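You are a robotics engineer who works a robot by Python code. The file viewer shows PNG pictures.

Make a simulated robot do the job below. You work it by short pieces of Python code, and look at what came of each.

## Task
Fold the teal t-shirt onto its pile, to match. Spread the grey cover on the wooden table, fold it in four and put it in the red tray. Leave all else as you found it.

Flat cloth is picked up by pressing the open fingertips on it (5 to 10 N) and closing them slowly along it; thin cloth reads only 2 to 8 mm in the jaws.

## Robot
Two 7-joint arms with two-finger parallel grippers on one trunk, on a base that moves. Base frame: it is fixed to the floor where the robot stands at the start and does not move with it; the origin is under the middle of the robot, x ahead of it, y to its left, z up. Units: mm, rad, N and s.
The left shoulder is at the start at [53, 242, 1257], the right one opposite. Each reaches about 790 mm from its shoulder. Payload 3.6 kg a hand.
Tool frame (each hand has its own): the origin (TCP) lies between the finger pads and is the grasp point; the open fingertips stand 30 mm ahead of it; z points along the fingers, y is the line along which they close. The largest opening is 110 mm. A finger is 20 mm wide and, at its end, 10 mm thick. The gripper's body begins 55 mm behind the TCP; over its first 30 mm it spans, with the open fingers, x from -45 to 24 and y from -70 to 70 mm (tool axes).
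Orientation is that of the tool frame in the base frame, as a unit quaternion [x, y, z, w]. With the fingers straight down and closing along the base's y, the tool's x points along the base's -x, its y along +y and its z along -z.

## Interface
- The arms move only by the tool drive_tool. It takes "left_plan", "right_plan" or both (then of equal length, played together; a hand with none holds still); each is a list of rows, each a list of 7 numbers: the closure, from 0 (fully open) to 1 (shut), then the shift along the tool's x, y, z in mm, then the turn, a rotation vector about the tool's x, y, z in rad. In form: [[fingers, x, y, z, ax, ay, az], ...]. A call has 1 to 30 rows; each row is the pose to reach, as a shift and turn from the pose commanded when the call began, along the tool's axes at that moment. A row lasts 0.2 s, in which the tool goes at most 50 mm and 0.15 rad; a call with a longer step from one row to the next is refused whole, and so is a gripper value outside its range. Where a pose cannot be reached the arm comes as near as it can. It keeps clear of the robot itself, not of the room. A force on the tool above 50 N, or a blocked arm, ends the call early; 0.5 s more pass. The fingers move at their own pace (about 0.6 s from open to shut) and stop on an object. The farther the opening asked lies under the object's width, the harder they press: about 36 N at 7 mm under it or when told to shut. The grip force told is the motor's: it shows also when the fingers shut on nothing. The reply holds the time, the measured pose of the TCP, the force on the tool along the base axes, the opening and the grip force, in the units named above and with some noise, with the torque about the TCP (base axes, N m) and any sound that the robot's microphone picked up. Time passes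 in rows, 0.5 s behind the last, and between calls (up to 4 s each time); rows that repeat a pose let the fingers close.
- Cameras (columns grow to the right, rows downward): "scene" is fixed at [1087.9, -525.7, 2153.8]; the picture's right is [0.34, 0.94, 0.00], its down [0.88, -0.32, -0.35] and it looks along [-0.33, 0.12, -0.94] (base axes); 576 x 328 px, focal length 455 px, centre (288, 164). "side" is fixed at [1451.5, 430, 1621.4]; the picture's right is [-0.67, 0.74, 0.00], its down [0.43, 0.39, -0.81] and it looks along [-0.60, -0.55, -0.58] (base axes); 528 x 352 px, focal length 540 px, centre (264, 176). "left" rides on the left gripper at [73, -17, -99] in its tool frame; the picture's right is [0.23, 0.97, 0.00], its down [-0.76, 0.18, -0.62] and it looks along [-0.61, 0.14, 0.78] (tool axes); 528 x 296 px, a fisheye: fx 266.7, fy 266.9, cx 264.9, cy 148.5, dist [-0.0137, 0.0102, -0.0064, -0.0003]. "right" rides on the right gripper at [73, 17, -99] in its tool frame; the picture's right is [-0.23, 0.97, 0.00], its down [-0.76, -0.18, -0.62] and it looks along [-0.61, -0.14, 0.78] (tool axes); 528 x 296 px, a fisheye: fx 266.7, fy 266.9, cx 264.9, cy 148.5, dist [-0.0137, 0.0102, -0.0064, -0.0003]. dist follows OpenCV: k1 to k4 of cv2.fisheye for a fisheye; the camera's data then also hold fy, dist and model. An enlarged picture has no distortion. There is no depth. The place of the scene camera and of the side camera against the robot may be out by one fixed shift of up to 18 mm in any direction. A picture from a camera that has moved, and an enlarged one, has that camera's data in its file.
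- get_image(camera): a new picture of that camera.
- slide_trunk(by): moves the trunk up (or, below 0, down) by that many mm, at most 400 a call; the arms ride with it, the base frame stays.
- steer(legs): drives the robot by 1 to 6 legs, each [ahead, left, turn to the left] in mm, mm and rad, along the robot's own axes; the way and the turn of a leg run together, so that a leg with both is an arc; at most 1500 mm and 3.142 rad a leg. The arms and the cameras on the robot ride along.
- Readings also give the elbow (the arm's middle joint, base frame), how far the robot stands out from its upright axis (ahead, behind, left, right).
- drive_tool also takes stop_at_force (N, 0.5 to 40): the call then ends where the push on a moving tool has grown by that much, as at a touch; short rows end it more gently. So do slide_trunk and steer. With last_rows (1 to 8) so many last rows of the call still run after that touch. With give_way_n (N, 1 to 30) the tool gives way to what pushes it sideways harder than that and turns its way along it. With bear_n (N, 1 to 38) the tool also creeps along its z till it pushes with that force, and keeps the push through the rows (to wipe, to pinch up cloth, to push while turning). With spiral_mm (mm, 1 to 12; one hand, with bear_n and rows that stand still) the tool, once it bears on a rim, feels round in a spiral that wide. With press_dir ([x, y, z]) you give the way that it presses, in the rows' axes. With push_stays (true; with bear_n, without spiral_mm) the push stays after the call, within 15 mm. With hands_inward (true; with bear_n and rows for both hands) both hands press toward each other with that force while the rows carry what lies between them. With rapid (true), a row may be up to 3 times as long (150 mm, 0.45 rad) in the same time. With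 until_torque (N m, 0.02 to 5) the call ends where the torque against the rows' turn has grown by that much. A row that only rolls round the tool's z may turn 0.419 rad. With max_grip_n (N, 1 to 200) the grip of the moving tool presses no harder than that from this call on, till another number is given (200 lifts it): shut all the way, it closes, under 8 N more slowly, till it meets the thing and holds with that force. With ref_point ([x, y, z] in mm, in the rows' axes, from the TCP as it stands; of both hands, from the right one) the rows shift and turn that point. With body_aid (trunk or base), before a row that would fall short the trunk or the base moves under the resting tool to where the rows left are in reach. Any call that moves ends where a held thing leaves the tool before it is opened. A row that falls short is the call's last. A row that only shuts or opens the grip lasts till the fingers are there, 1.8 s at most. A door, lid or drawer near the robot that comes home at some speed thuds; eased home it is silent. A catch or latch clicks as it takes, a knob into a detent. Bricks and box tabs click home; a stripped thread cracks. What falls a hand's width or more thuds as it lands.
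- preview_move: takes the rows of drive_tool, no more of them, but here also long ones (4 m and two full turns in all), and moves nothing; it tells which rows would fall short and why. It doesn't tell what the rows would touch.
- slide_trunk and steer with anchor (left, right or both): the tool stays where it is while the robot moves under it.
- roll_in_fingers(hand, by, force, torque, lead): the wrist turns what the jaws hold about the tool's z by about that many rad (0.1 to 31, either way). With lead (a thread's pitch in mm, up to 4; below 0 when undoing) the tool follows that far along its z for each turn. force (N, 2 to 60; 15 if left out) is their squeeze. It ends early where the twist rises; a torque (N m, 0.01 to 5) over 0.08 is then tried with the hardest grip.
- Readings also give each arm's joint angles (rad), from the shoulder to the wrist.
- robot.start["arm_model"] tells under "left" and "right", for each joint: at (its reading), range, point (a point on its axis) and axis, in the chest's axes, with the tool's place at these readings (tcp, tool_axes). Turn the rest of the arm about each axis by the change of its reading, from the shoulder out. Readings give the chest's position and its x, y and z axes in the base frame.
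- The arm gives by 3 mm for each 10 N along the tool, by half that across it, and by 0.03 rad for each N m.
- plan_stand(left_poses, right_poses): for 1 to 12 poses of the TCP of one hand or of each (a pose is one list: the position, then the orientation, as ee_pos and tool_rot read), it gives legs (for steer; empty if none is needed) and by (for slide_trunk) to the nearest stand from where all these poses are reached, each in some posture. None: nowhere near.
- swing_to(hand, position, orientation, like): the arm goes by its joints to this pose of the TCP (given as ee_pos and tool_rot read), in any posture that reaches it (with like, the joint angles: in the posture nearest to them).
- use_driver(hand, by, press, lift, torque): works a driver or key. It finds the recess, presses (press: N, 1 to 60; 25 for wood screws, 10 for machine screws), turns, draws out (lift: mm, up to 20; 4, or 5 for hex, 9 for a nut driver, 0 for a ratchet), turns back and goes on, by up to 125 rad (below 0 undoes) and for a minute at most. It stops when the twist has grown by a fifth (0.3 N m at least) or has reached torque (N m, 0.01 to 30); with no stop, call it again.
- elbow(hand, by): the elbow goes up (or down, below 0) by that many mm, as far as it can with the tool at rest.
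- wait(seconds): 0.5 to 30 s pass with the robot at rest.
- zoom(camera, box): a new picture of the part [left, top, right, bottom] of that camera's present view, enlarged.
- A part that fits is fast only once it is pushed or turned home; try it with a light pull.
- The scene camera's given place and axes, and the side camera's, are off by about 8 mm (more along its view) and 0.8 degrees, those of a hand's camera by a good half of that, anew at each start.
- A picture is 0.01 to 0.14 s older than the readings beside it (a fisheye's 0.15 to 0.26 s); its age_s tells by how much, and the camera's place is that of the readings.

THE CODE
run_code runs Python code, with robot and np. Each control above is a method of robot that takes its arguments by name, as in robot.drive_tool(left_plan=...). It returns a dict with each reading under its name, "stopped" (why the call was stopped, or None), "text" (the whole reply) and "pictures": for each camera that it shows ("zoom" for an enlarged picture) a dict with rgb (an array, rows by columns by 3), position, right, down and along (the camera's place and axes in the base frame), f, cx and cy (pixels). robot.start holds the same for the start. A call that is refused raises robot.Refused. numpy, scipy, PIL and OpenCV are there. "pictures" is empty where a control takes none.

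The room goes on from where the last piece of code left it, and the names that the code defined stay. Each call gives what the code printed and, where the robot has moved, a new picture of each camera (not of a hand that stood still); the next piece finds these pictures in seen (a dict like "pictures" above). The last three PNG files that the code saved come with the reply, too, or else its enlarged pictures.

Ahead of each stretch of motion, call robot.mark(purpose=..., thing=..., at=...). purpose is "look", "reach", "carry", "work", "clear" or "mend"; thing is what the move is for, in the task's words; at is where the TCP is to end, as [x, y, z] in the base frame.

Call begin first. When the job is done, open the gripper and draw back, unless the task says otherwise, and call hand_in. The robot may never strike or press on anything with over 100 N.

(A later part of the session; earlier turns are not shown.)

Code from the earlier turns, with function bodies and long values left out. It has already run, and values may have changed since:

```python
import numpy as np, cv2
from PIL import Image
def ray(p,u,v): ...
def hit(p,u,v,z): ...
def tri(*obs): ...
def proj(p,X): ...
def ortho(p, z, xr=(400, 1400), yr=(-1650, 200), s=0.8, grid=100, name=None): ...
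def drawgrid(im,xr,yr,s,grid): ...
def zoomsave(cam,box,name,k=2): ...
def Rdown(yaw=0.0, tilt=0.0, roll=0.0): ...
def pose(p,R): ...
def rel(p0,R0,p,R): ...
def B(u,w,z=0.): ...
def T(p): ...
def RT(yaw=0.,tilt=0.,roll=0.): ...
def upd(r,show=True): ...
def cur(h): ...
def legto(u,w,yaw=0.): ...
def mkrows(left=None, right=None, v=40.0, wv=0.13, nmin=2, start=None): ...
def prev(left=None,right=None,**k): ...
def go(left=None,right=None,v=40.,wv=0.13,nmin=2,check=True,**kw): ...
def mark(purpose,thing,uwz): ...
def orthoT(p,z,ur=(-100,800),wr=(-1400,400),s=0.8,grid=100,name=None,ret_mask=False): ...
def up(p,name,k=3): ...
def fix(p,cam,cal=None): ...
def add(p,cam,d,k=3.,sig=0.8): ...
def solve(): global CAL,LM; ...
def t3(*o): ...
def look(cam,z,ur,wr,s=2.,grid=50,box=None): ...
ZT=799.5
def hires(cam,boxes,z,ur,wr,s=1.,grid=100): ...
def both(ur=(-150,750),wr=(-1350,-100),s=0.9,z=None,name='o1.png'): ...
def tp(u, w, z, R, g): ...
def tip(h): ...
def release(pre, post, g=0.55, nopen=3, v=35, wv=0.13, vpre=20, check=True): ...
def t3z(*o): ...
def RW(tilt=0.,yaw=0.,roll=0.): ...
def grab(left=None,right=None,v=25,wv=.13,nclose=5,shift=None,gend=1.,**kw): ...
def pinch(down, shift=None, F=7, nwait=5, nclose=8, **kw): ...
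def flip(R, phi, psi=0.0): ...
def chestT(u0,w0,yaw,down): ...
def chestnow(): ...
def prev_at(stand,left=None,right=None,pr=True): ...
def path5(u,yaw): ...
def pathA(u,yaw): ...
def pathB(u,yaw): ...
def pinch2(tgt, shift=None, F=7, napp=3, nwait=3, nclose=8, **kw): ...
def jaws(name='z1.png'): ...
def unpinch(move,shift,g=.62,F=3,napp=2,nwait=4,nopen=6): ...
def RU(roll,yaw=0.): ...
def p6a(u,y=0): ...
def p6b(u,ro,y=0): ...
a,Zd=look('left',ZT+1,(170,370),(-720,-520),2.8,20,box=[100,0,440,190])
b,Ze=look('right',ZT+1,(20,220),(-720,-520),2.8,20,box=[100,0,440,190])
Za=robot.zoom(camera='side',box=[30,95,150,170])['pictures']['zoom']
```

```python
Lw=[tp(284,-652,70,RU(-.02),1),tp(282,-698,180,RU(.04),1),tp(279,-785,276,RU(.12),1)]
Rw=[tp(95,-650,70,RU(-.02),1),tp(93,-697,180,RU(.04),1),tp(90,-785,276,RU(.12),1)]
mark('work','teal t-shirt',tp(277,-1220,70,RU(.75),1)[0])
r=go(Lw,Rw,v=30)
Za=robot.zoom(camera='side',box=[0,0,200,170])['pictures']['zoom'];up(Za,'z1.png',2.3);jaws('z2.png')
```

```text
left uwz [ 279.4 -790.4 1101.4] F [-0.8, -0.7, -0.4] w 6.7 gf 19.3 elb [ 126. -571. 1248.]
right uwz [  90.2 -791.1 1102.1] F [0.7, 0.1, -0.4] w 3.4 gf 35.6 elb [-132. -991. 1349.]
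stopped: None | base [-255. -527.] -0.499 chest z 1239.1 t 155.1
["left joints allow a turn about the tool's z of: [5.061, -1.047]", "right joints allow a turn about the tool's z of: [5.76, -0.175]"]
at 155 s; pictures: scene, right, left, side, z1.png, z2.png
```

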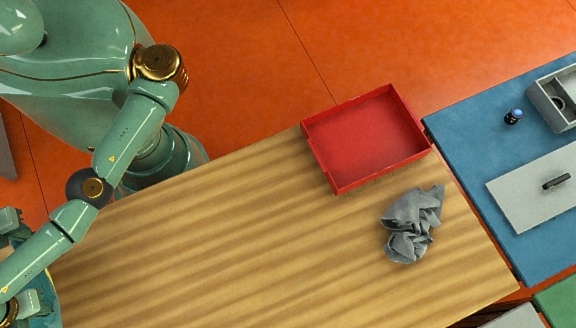

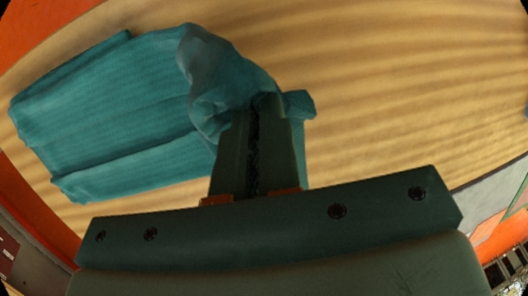

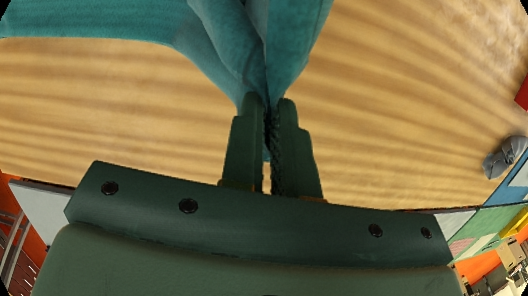

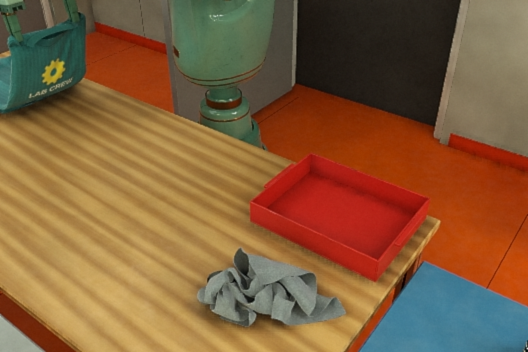

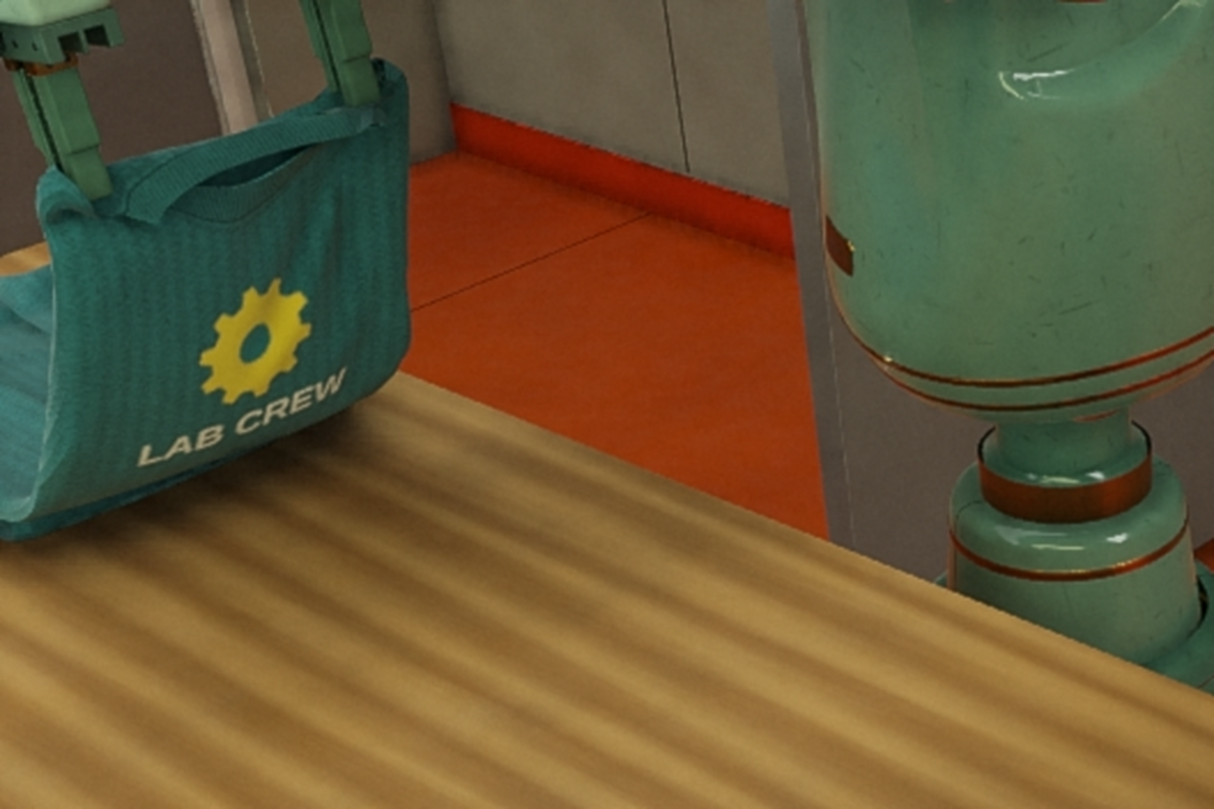

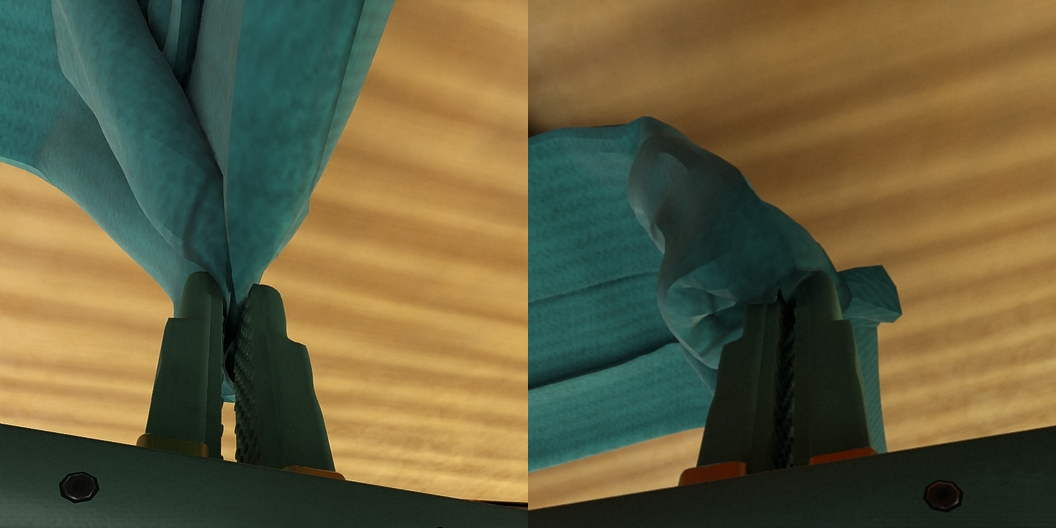

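```python
r=upd(robot.steer(legs=[legto(-255,-847,-.5)]));print(tip('left'),tip('right'))
r=upd(robot.steer(legs=[legto(-252,-1155,-.5)],anchor='both'));print(tip('left'),tip('right'))
Za=robot.zoom(camera='side',box=[0,0,130,150])['pictures']['zoom'];up(Za,'z1.png',2)
```

```text
left uwz [  280.4 -1108.8  1101.4] F [-0.8, 0.0, -0.2] w 6.7 gf 19.7 elb [ 128. -888. 1248.]
right uwz [   91.  -1108.2  1102. ] F [0.6, 0.0, -0.2] w 3.4 gf 36.0 elb [ -131. -1307.  1349.]
stopped: None | base [-250. -841.] -0.502 chest z 1239.2 t 158.6
[  280.4 -1105.1   272.1] [   91.1 -1104.6   272.7]
left uwz [  281.7 -1105.9  1101.7] F [-1.0, -0.1, -0.1] w 6.7 gf 19.5 elb [ 206. -863. 1208.]
right uwz [   92.5 -1106.3  1102.3] F [0.6, 0.2, -0.2] w 3.4 gf 36.1 elb [  -22. -1391.  1341.]
stopped: None | base [ -250. -1157.] -0.499 chest z 1238.9 t 165.5
[  281.6 -1102.2   272.4] [   92.5 -1102.7   273. ]
at 166 s; pictures: scene, right, left, side, z1.png
```

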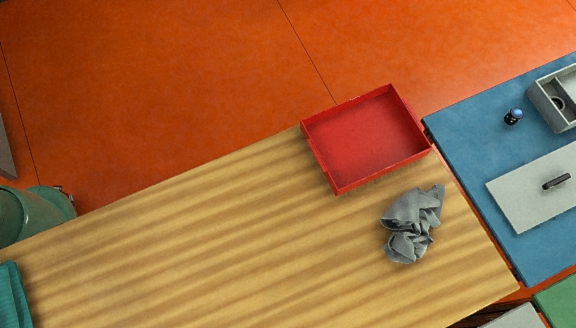

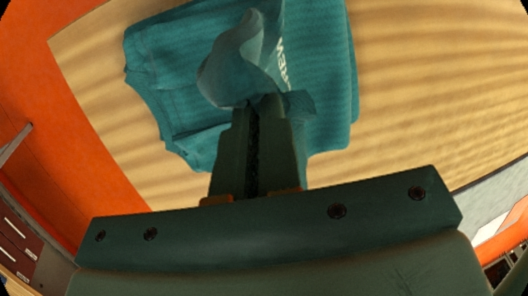

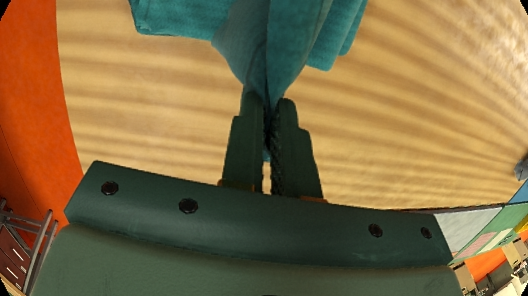

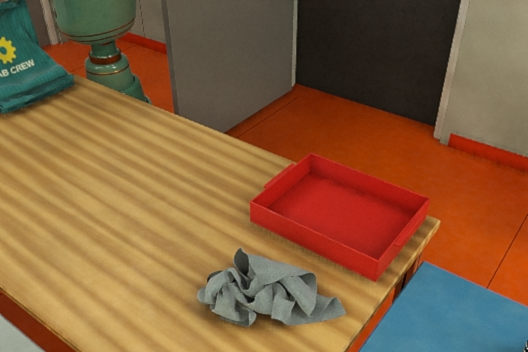

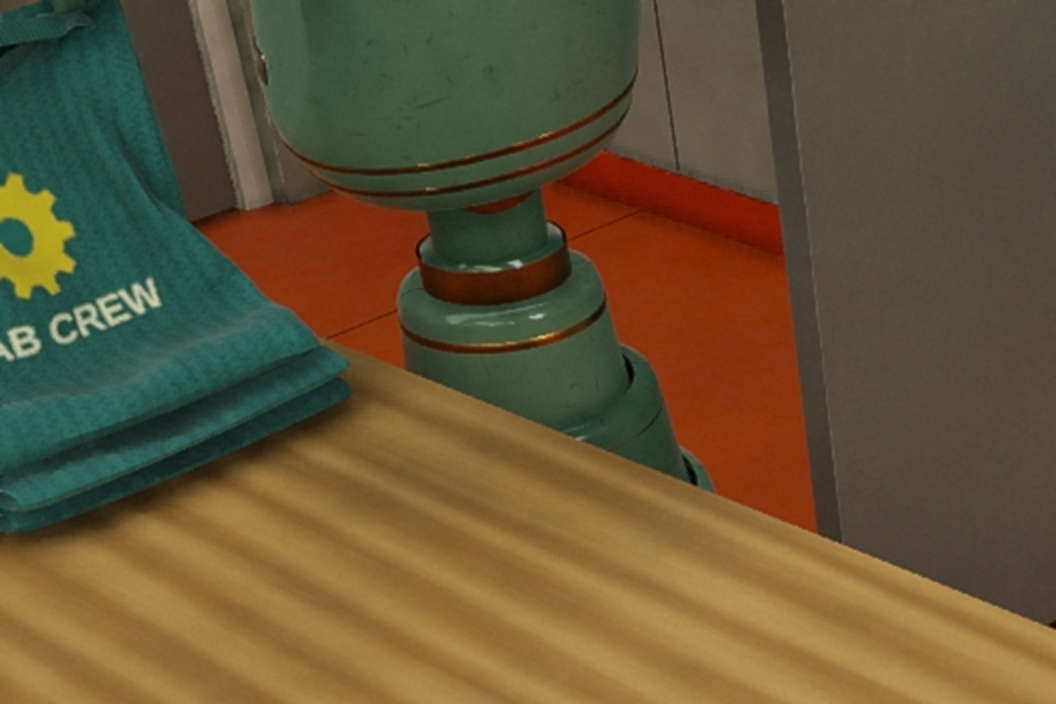

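```python
Zd=robot.zoom(camera='left',box=[100,0,420,100])['pictures']['zoom'];up(Zd,'z1.png',2)
Ze=robot.zoom(camera='right',box=[100,0,400,190])['pictures']['zoom'];up(Ze,'z2.png',2)
a=orthoT(fix(Zd,'left'),ZT+50,(0,380),(-1330,-850),1.6,20);b,Zs=look('scene',ZT+50,(0,380),(-1100,-850),1.6,20,box=[0,245,100,328])
Image.fromarray(np.hstack([a,b])).save('o1.png')
```

```text
at 166 s; pictures: z1.png, z2.png, o1.png
```

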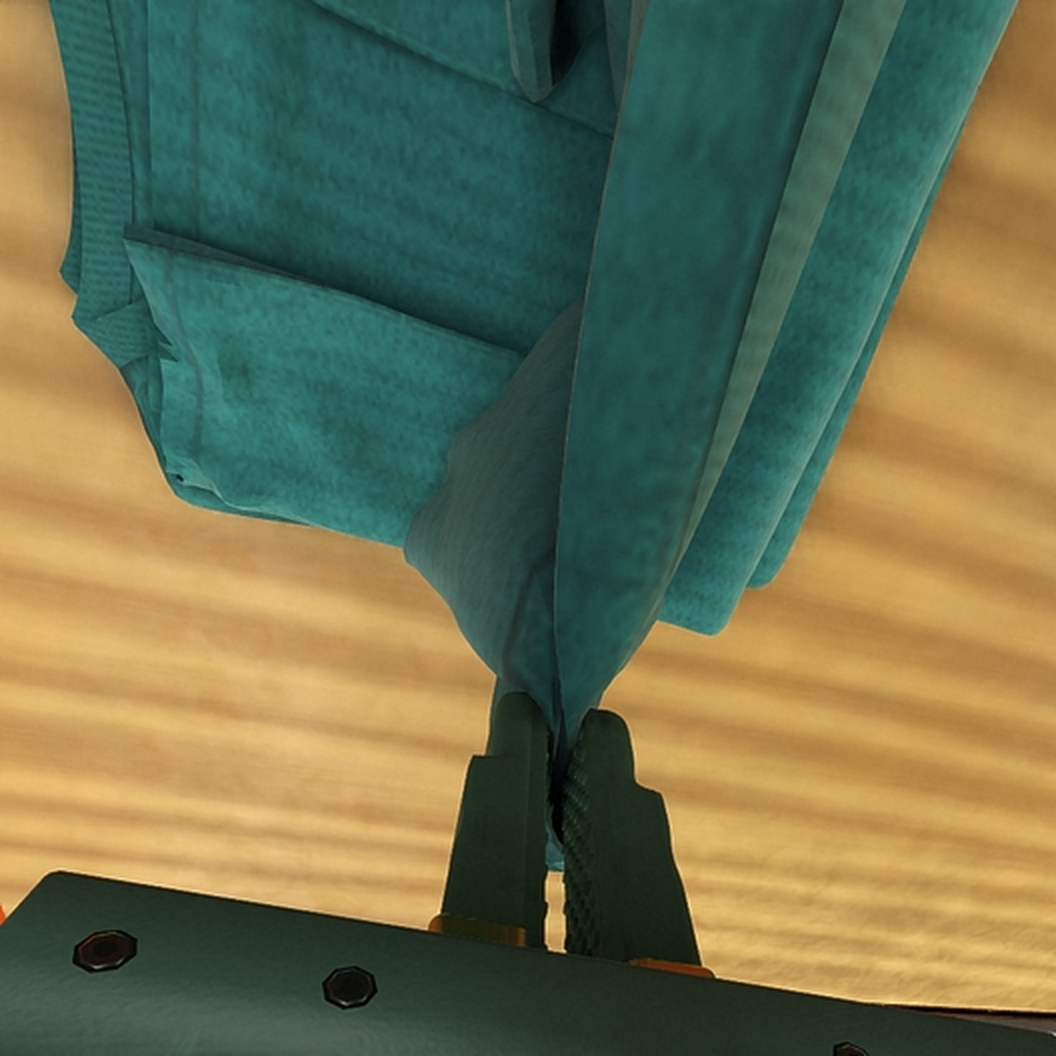

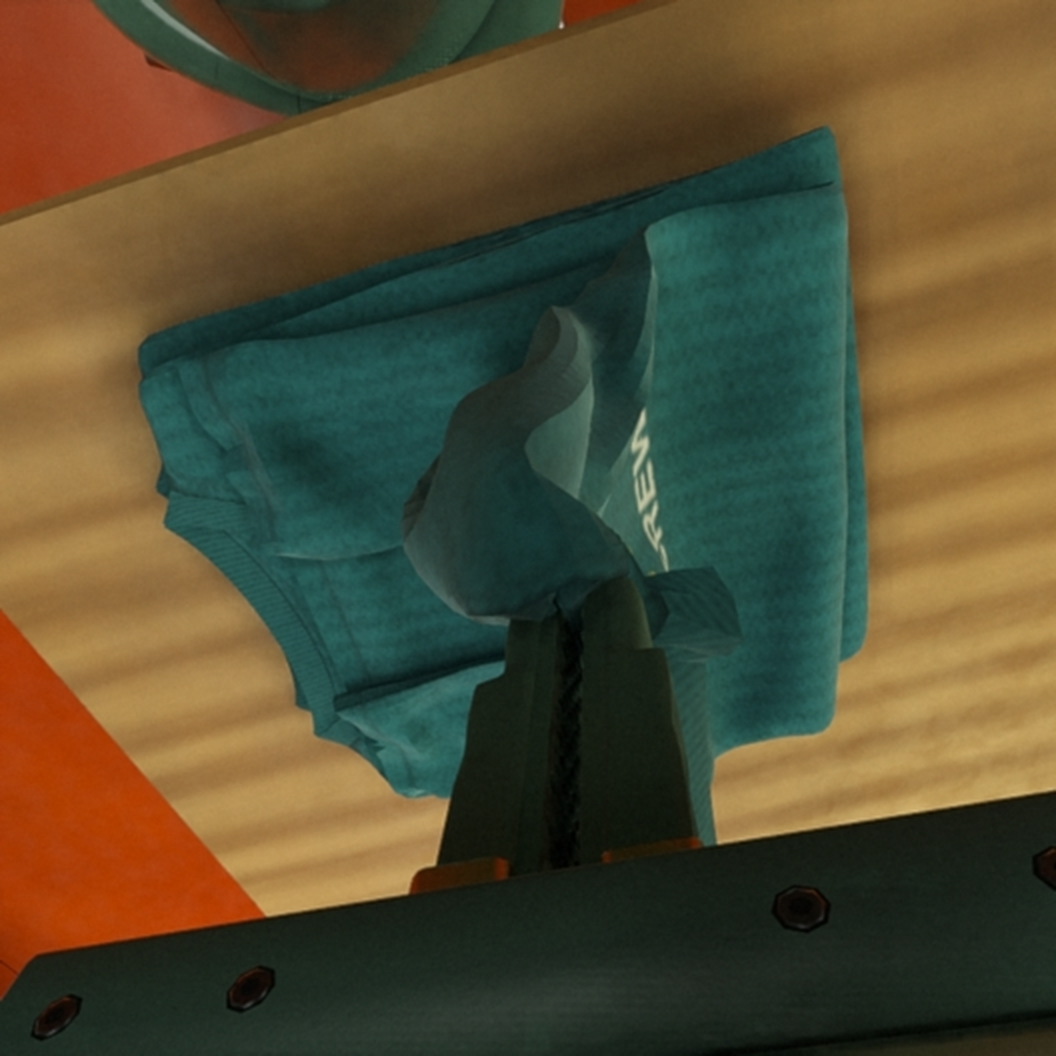

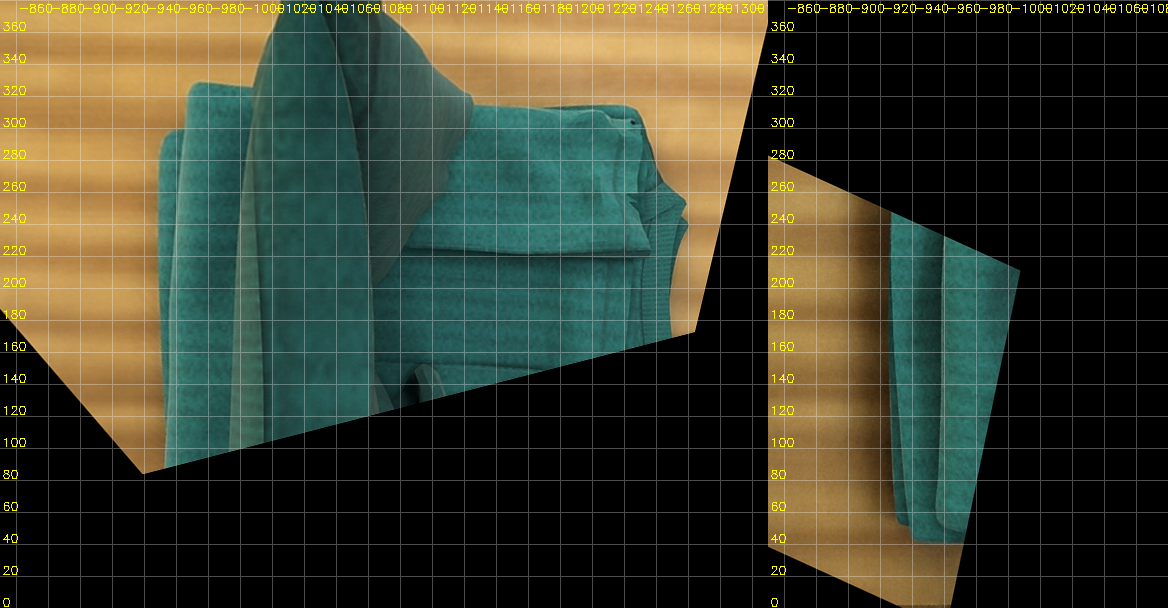

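```python
def pk(u): return [tp(u+1,-1102,272,RU(.12),1),tp(u-2,-1010,330,RU(.08),1),tp(u-8,-912,362,RU(0.03),1),tp(u-8,-975,312,RU(.1),1),tp(u-5,-1090,192,RU(.2),1)]
for wb in(-900,-930,-960): prev_at((-250,wb,-.5,20),pk(281),pk(92))
```

```text
(-250, -900, -0.5, 20) every row is in reach
(-250, -930, -0.5, 20) every row is in reach
(-250, -960, -0.5, 20) every row is in reach
at 166 s; pictures: scene, side
```

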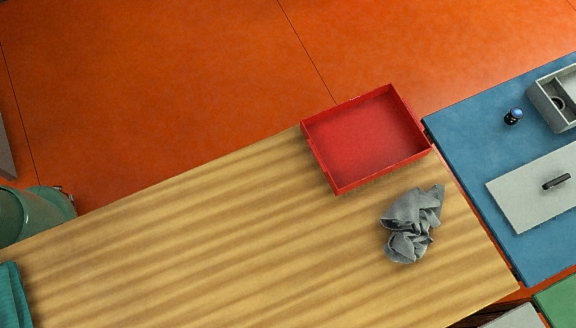

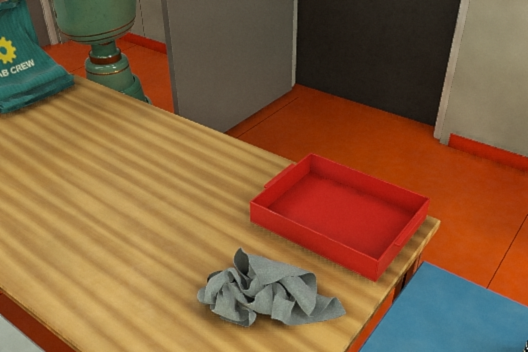

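```python
mark('mend','teal t-shirt',tp(271,-905,358,RU(.03),1)[0])
r=upd(robot.steer(legs=[legto(-252,-955,-.5)],anchor='both'))
def pk(u): return [tp(u-3,-1010,322,RU(.08),1),tp(u-12,-905,356,RU(0.03),1)]
r=go(pk(281),pk(92),v=28)
Zd=robot.zoom(camera='left',box=[60,0,420,100])['pictures']['zoom'];up(Zd,'z1.png',1.8)
Ze=robot.zoom(camera='right',box=[60,0,400,190])['pictures']['zoom'];up(Ze,'z2.png',1.8)
Za=robot.zoom(camera='side',box=[0,0,130,130])['pictures']['zoom'];up(Za,'z3.png',2)
```

```text
left uwz [  281.7 -1106.2  1101.6] F [-0.8, 0.0, -0.1] w 6.7 gf 19.9 elb [ 211. -860. 1213.]
right uwz [   93.2 -1106.5  1102.6] F [0.3, 0.1, -0.4] w 3.6 gf 35.9 elb [  -78. -1355.  1350.]
stopped: None | base [-254. -951.] -0.503 chest z 1238.8 t 171.0
left uwz [ 269.  -906.3 1186. ] F [-1.2, 0.1, 0.0] w 6.7 gf 19.2 elb [ 195. -645. 1292.]
right uwz [  79.7 -905.8 1185.8] F [0.8, -0.3, -0.4] w 3.4 gf 35.8 elb [  -51. -1171.  1396.]
stopped: None | base [-254. -951.] -0.503 chest z 1238.3 t 173.6
["left joints allow a turn about the tool's z of: [5.585, -1.396]", "right joints allow a turn about the tool's z of: [5.411, -0.524]"]
at 175 s; pictures: scene, right, left, side, z1.png, z2.png, z3.png
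```

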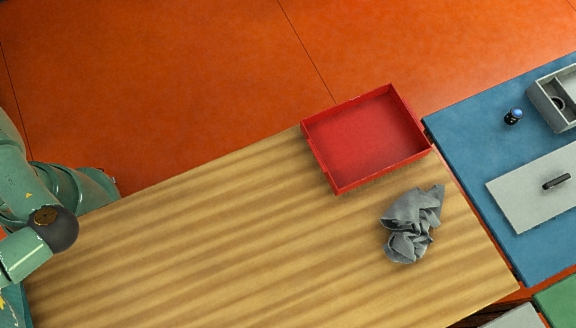

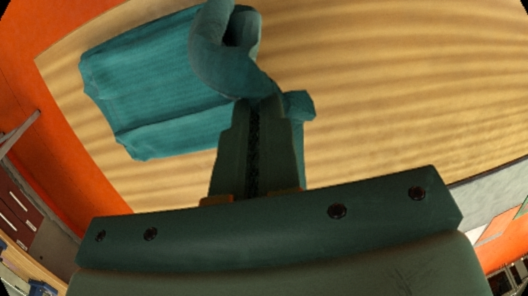

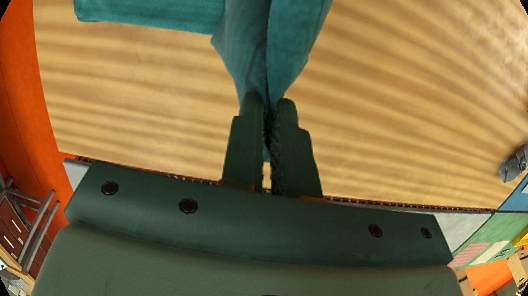

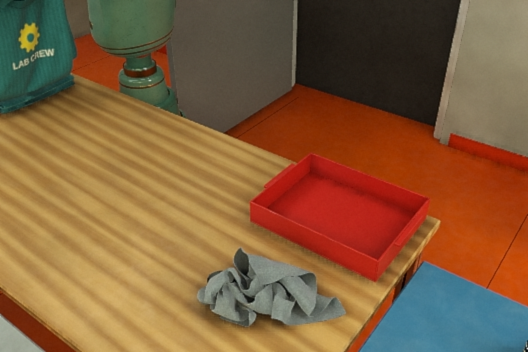

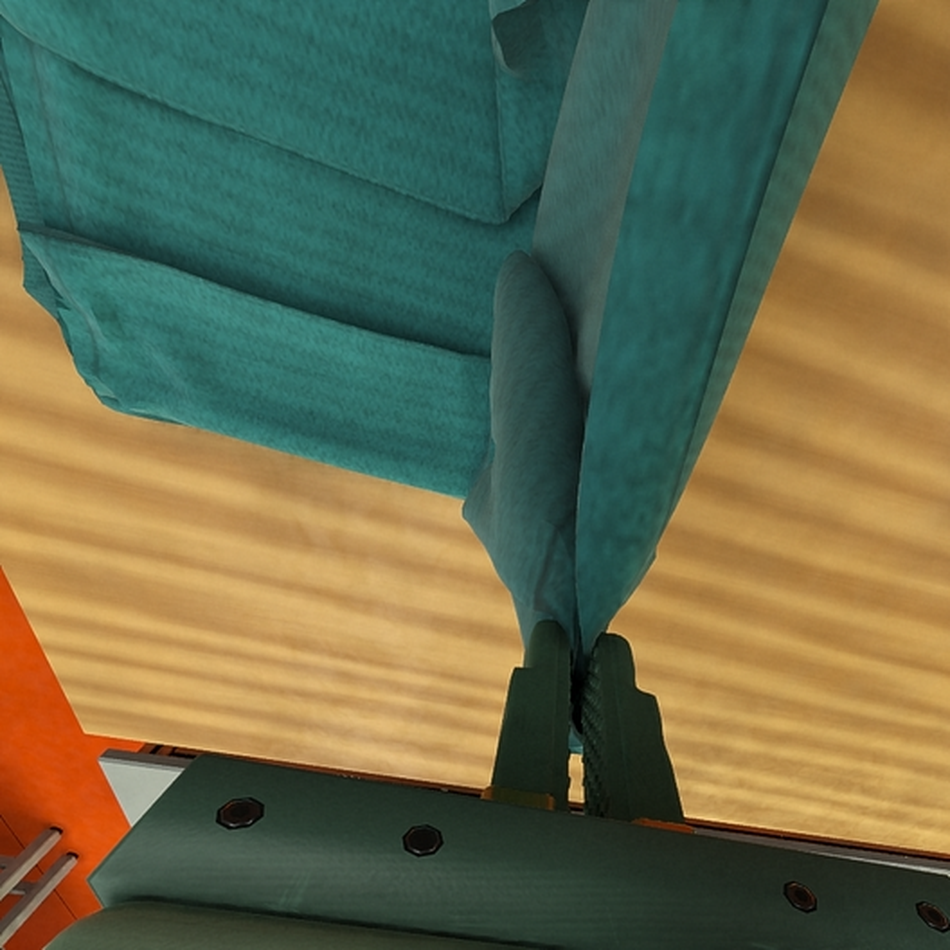

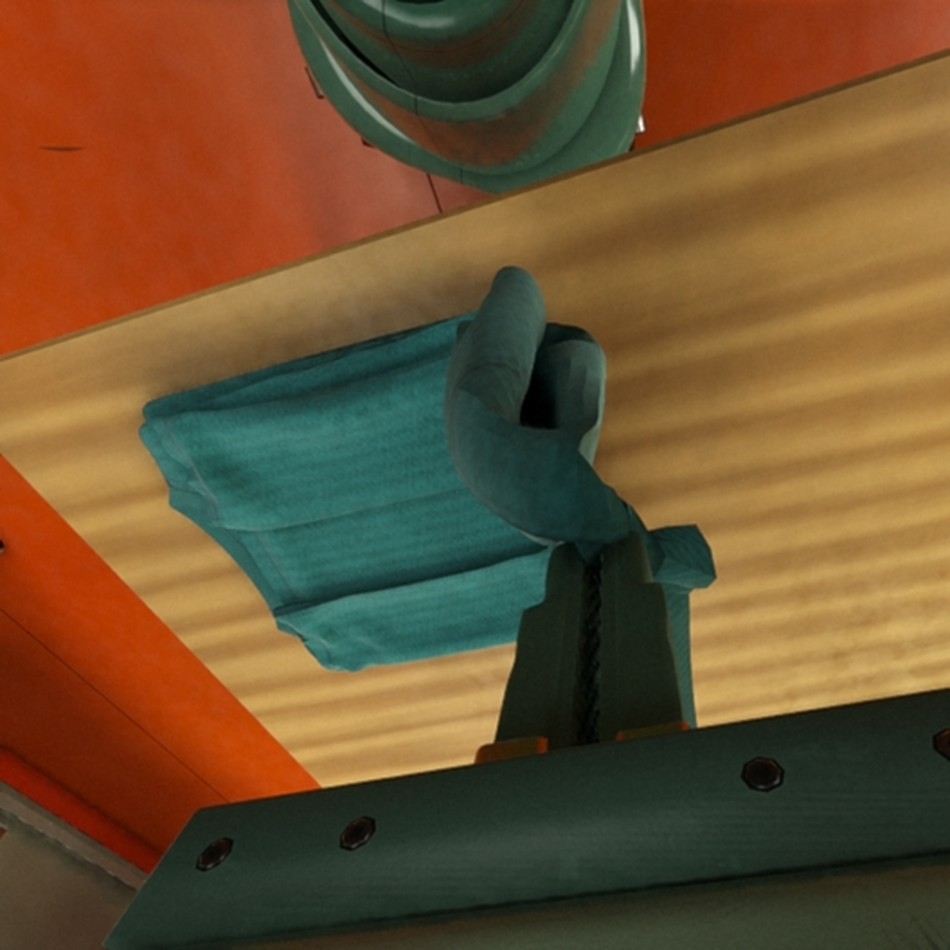

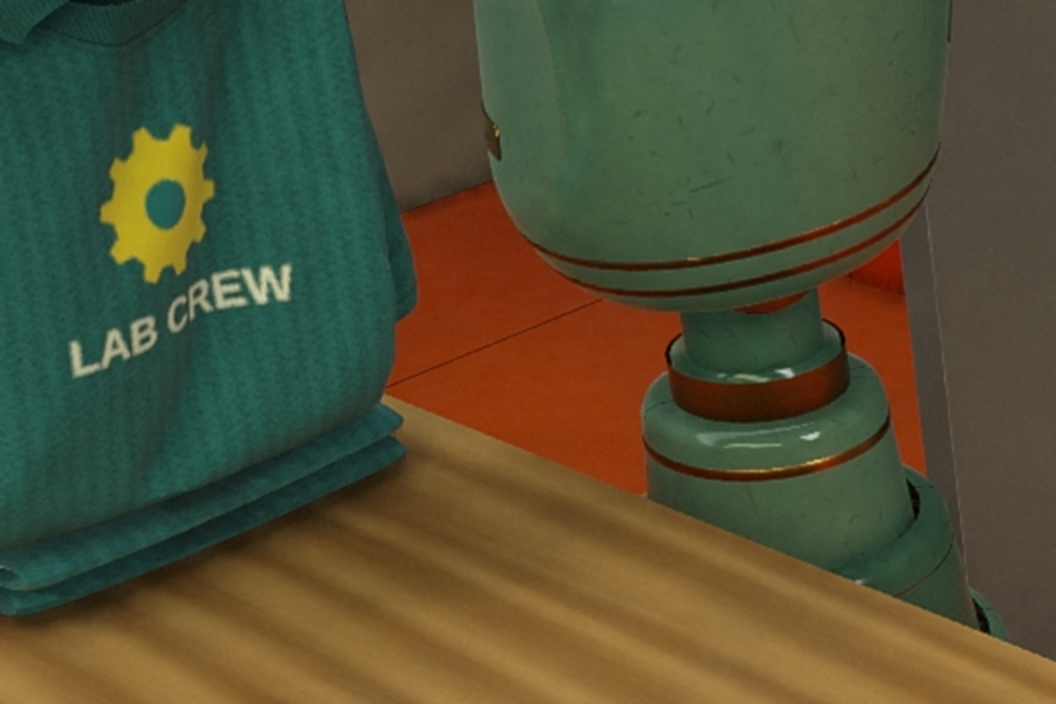

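```python
def dn(u): return [tp(u,-925,322,RU(.08),1),tp(u+2,-1000,255,RU(.2),1),tp(u+5,-1085,172,RU(.35),1)]
mark('work','teal t-shirt',tp(275,-1215,68,RU(.75),1)[0])
if prev(dn(268),dn(79),v=28):
    r=go(dn(268),dn(79),v=28)
    r=upd(robot.steer(legs=[legto(-252,-1150,-.5)],anchor='both'))
    def dn2(u,ro): return [tp(u,-1150,115,RU(.35+(ro-.35)*.6),1),tp(u+1,-1205,72,RU(ro),1)]
    for ro in(.8,.7,.6):
        if prev(dn2(274,ro),dn2(85,ro),v=22): r=go(dn2(274,ro),dn2(85,ro),v=22);RO=ro;break
    Zd=robot.zoom(camera='left',box=[100,0,528,190])['pictures']['zoom'];up(Zd,'z1.png',1.8)
    Ze=robot.zoom(camera='right',box=[100,0,528,190])['pictures']['zoom'];up(Ze,'z2.png',1.8)
    Za=robot.zoom(camera='side',box=[0,30,110,125])['pictures']['zoom'];up(Za,'z3.png',2.3)
```

```text
11 rows: every row is in reach
left uwz [  273.  -1095.5   999.2] F [-0.9, 0.3, 0.1] w 6.5 gf 19.6 elb [ 203. -880. 1206.]
right uwz [   83.4 -1095.7  1000. ] F [0.6, 0.6, 0.1] w 3.4 gf 35.7 elb [  -75. -1386.  1264.]
stopped: None | base [-254. -951.] -0.503 chest z 1238.2 t 177.9
["left joints allow a turn about the tool's z of: [5.585, -1.222]", "right joints allow a turn about the tool's z of: [5.585, -0.524]"]
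left uwz [  272.3 -1093.1   999.6] F [-1.0, 0.0, 0.2] w 6.5 gf 19.5 elb [ 212. -877. 1210.]
right uwz [   82.8 -1094.5  1000.3] F [0.5, 0.1, 0.0] w 3.4 gf 35.9 elb [   -5. -1425.  1252.]
stopped: None | base [ -253. -1151.] -0.497 chest z 1239.9 t 182.7
9 rows: every row is in reach
left uwz [  275.1 -1226.2   892.2] F [-0.4, 0.2, 0.3] w 6.5 gf 18.6 elb [  167. -1119.  1142.]
right uwz [   86.  -1226.7   892.7] F [0.1, 0.5, 0.3] w 3.4 gf 36.0 elb [  -91. -1573.  1118.]
stopped: None | base [ -253. -1151.] -0.497 chest z 1239.9 t 185.1
["left joints allow a turn about the tool's z of: [5.411, -1.047]", "right joints allow a turn about the tool's z of: [6.283, -0.175]"]
at 186 s; pictures: scene, right, left, side, z1.png, z2.png, z3.png
```

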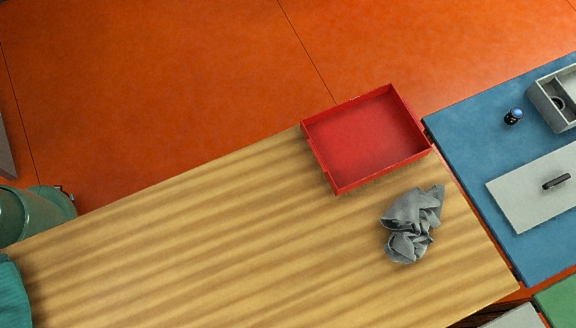

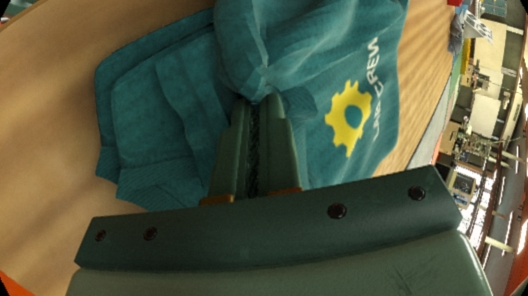

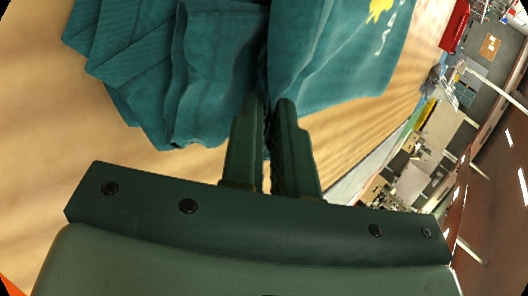

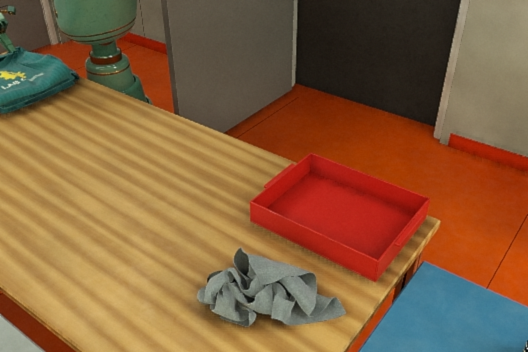

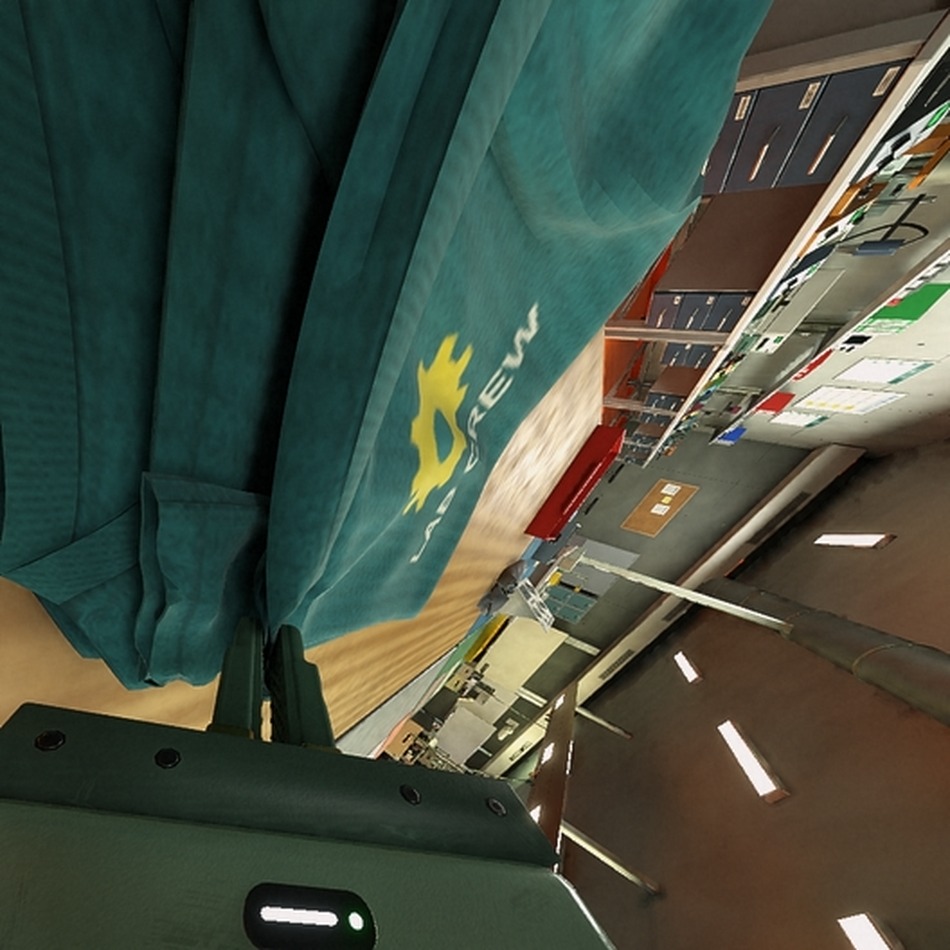

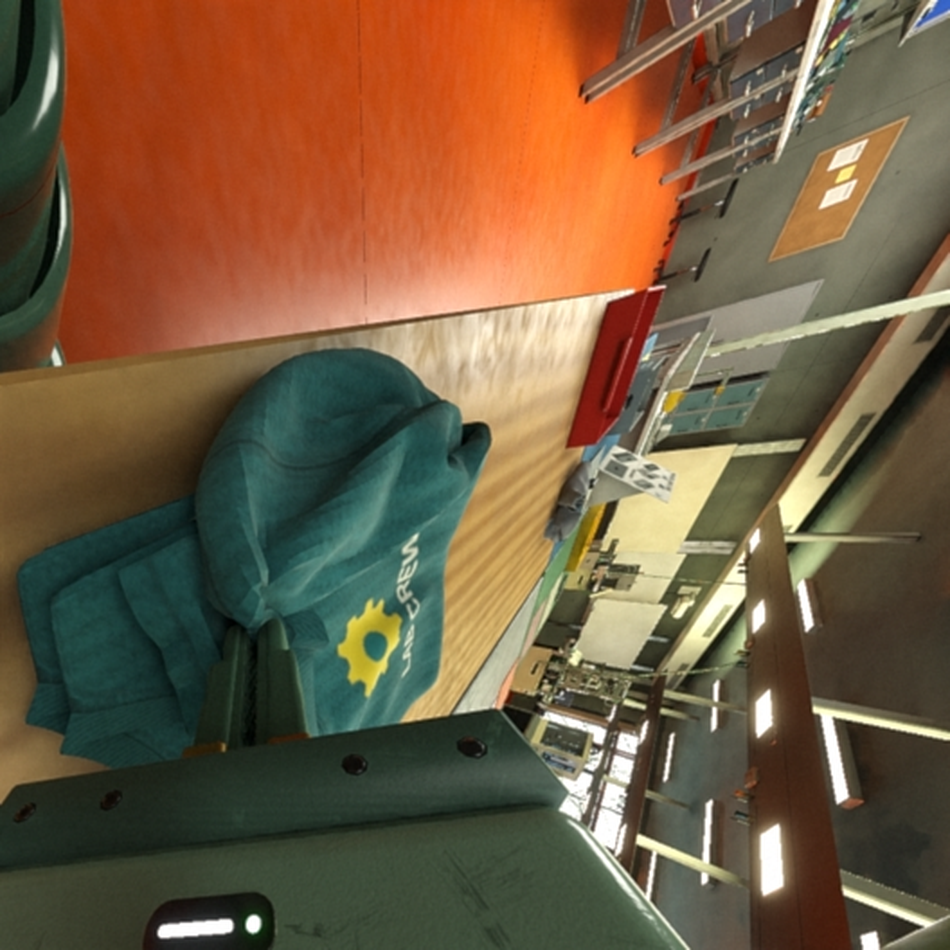

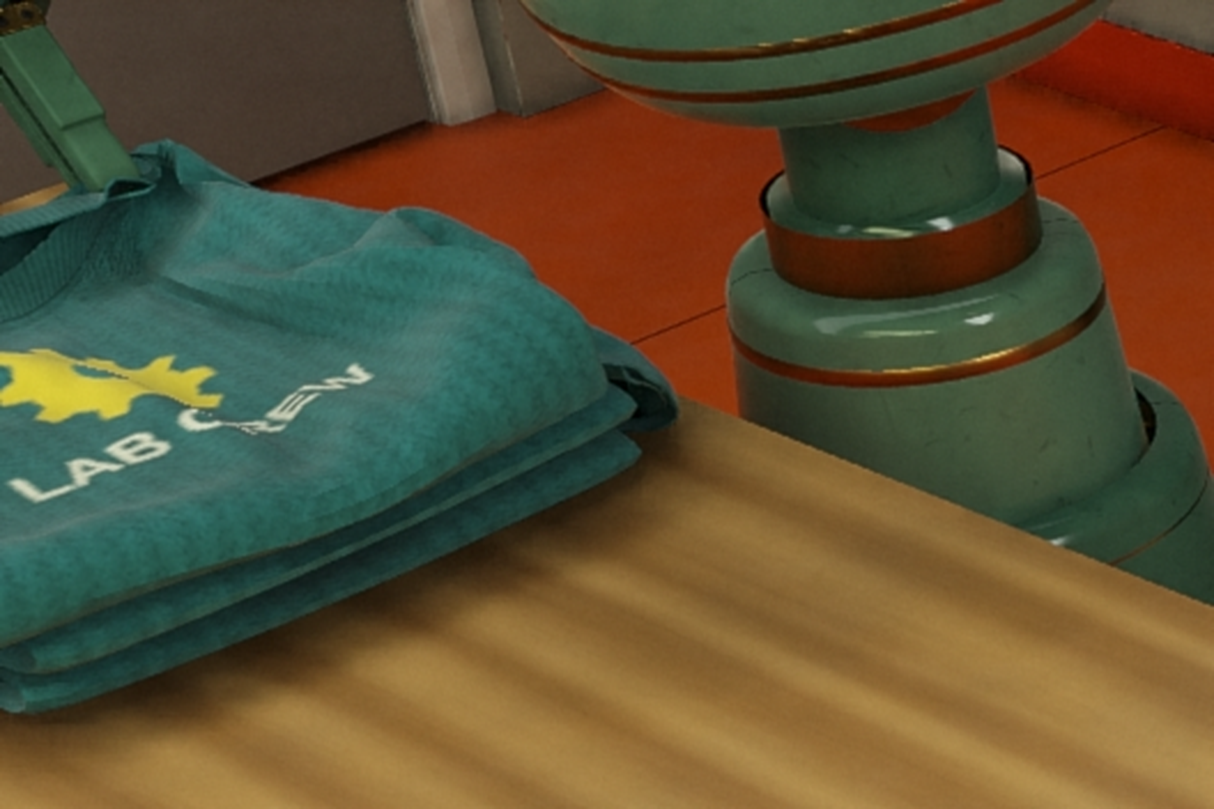

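```python
Ze=robot.zoom(camera='right',box=[170,0,430,140])['pictures']['zoom'];up(Ze,'z2.png',2.2)
Zs=robot.zoom(camera='scene',box=[0,235,96,328])['pictures']['zoom'];up(Zs,'z1.png',2.2)
Za=robot.zoom(camera='side',box=[20,45,108,104])['pictures']['zoom'];up(Za,'z3.png',2.3)
print(tip('left'),tip('right'))
```

```text
[  275.  -1204.8    71.7] [   86.1 -1205.3    72.2]
at 186 s; pictures: z2.png, z1.png, z3.png
```

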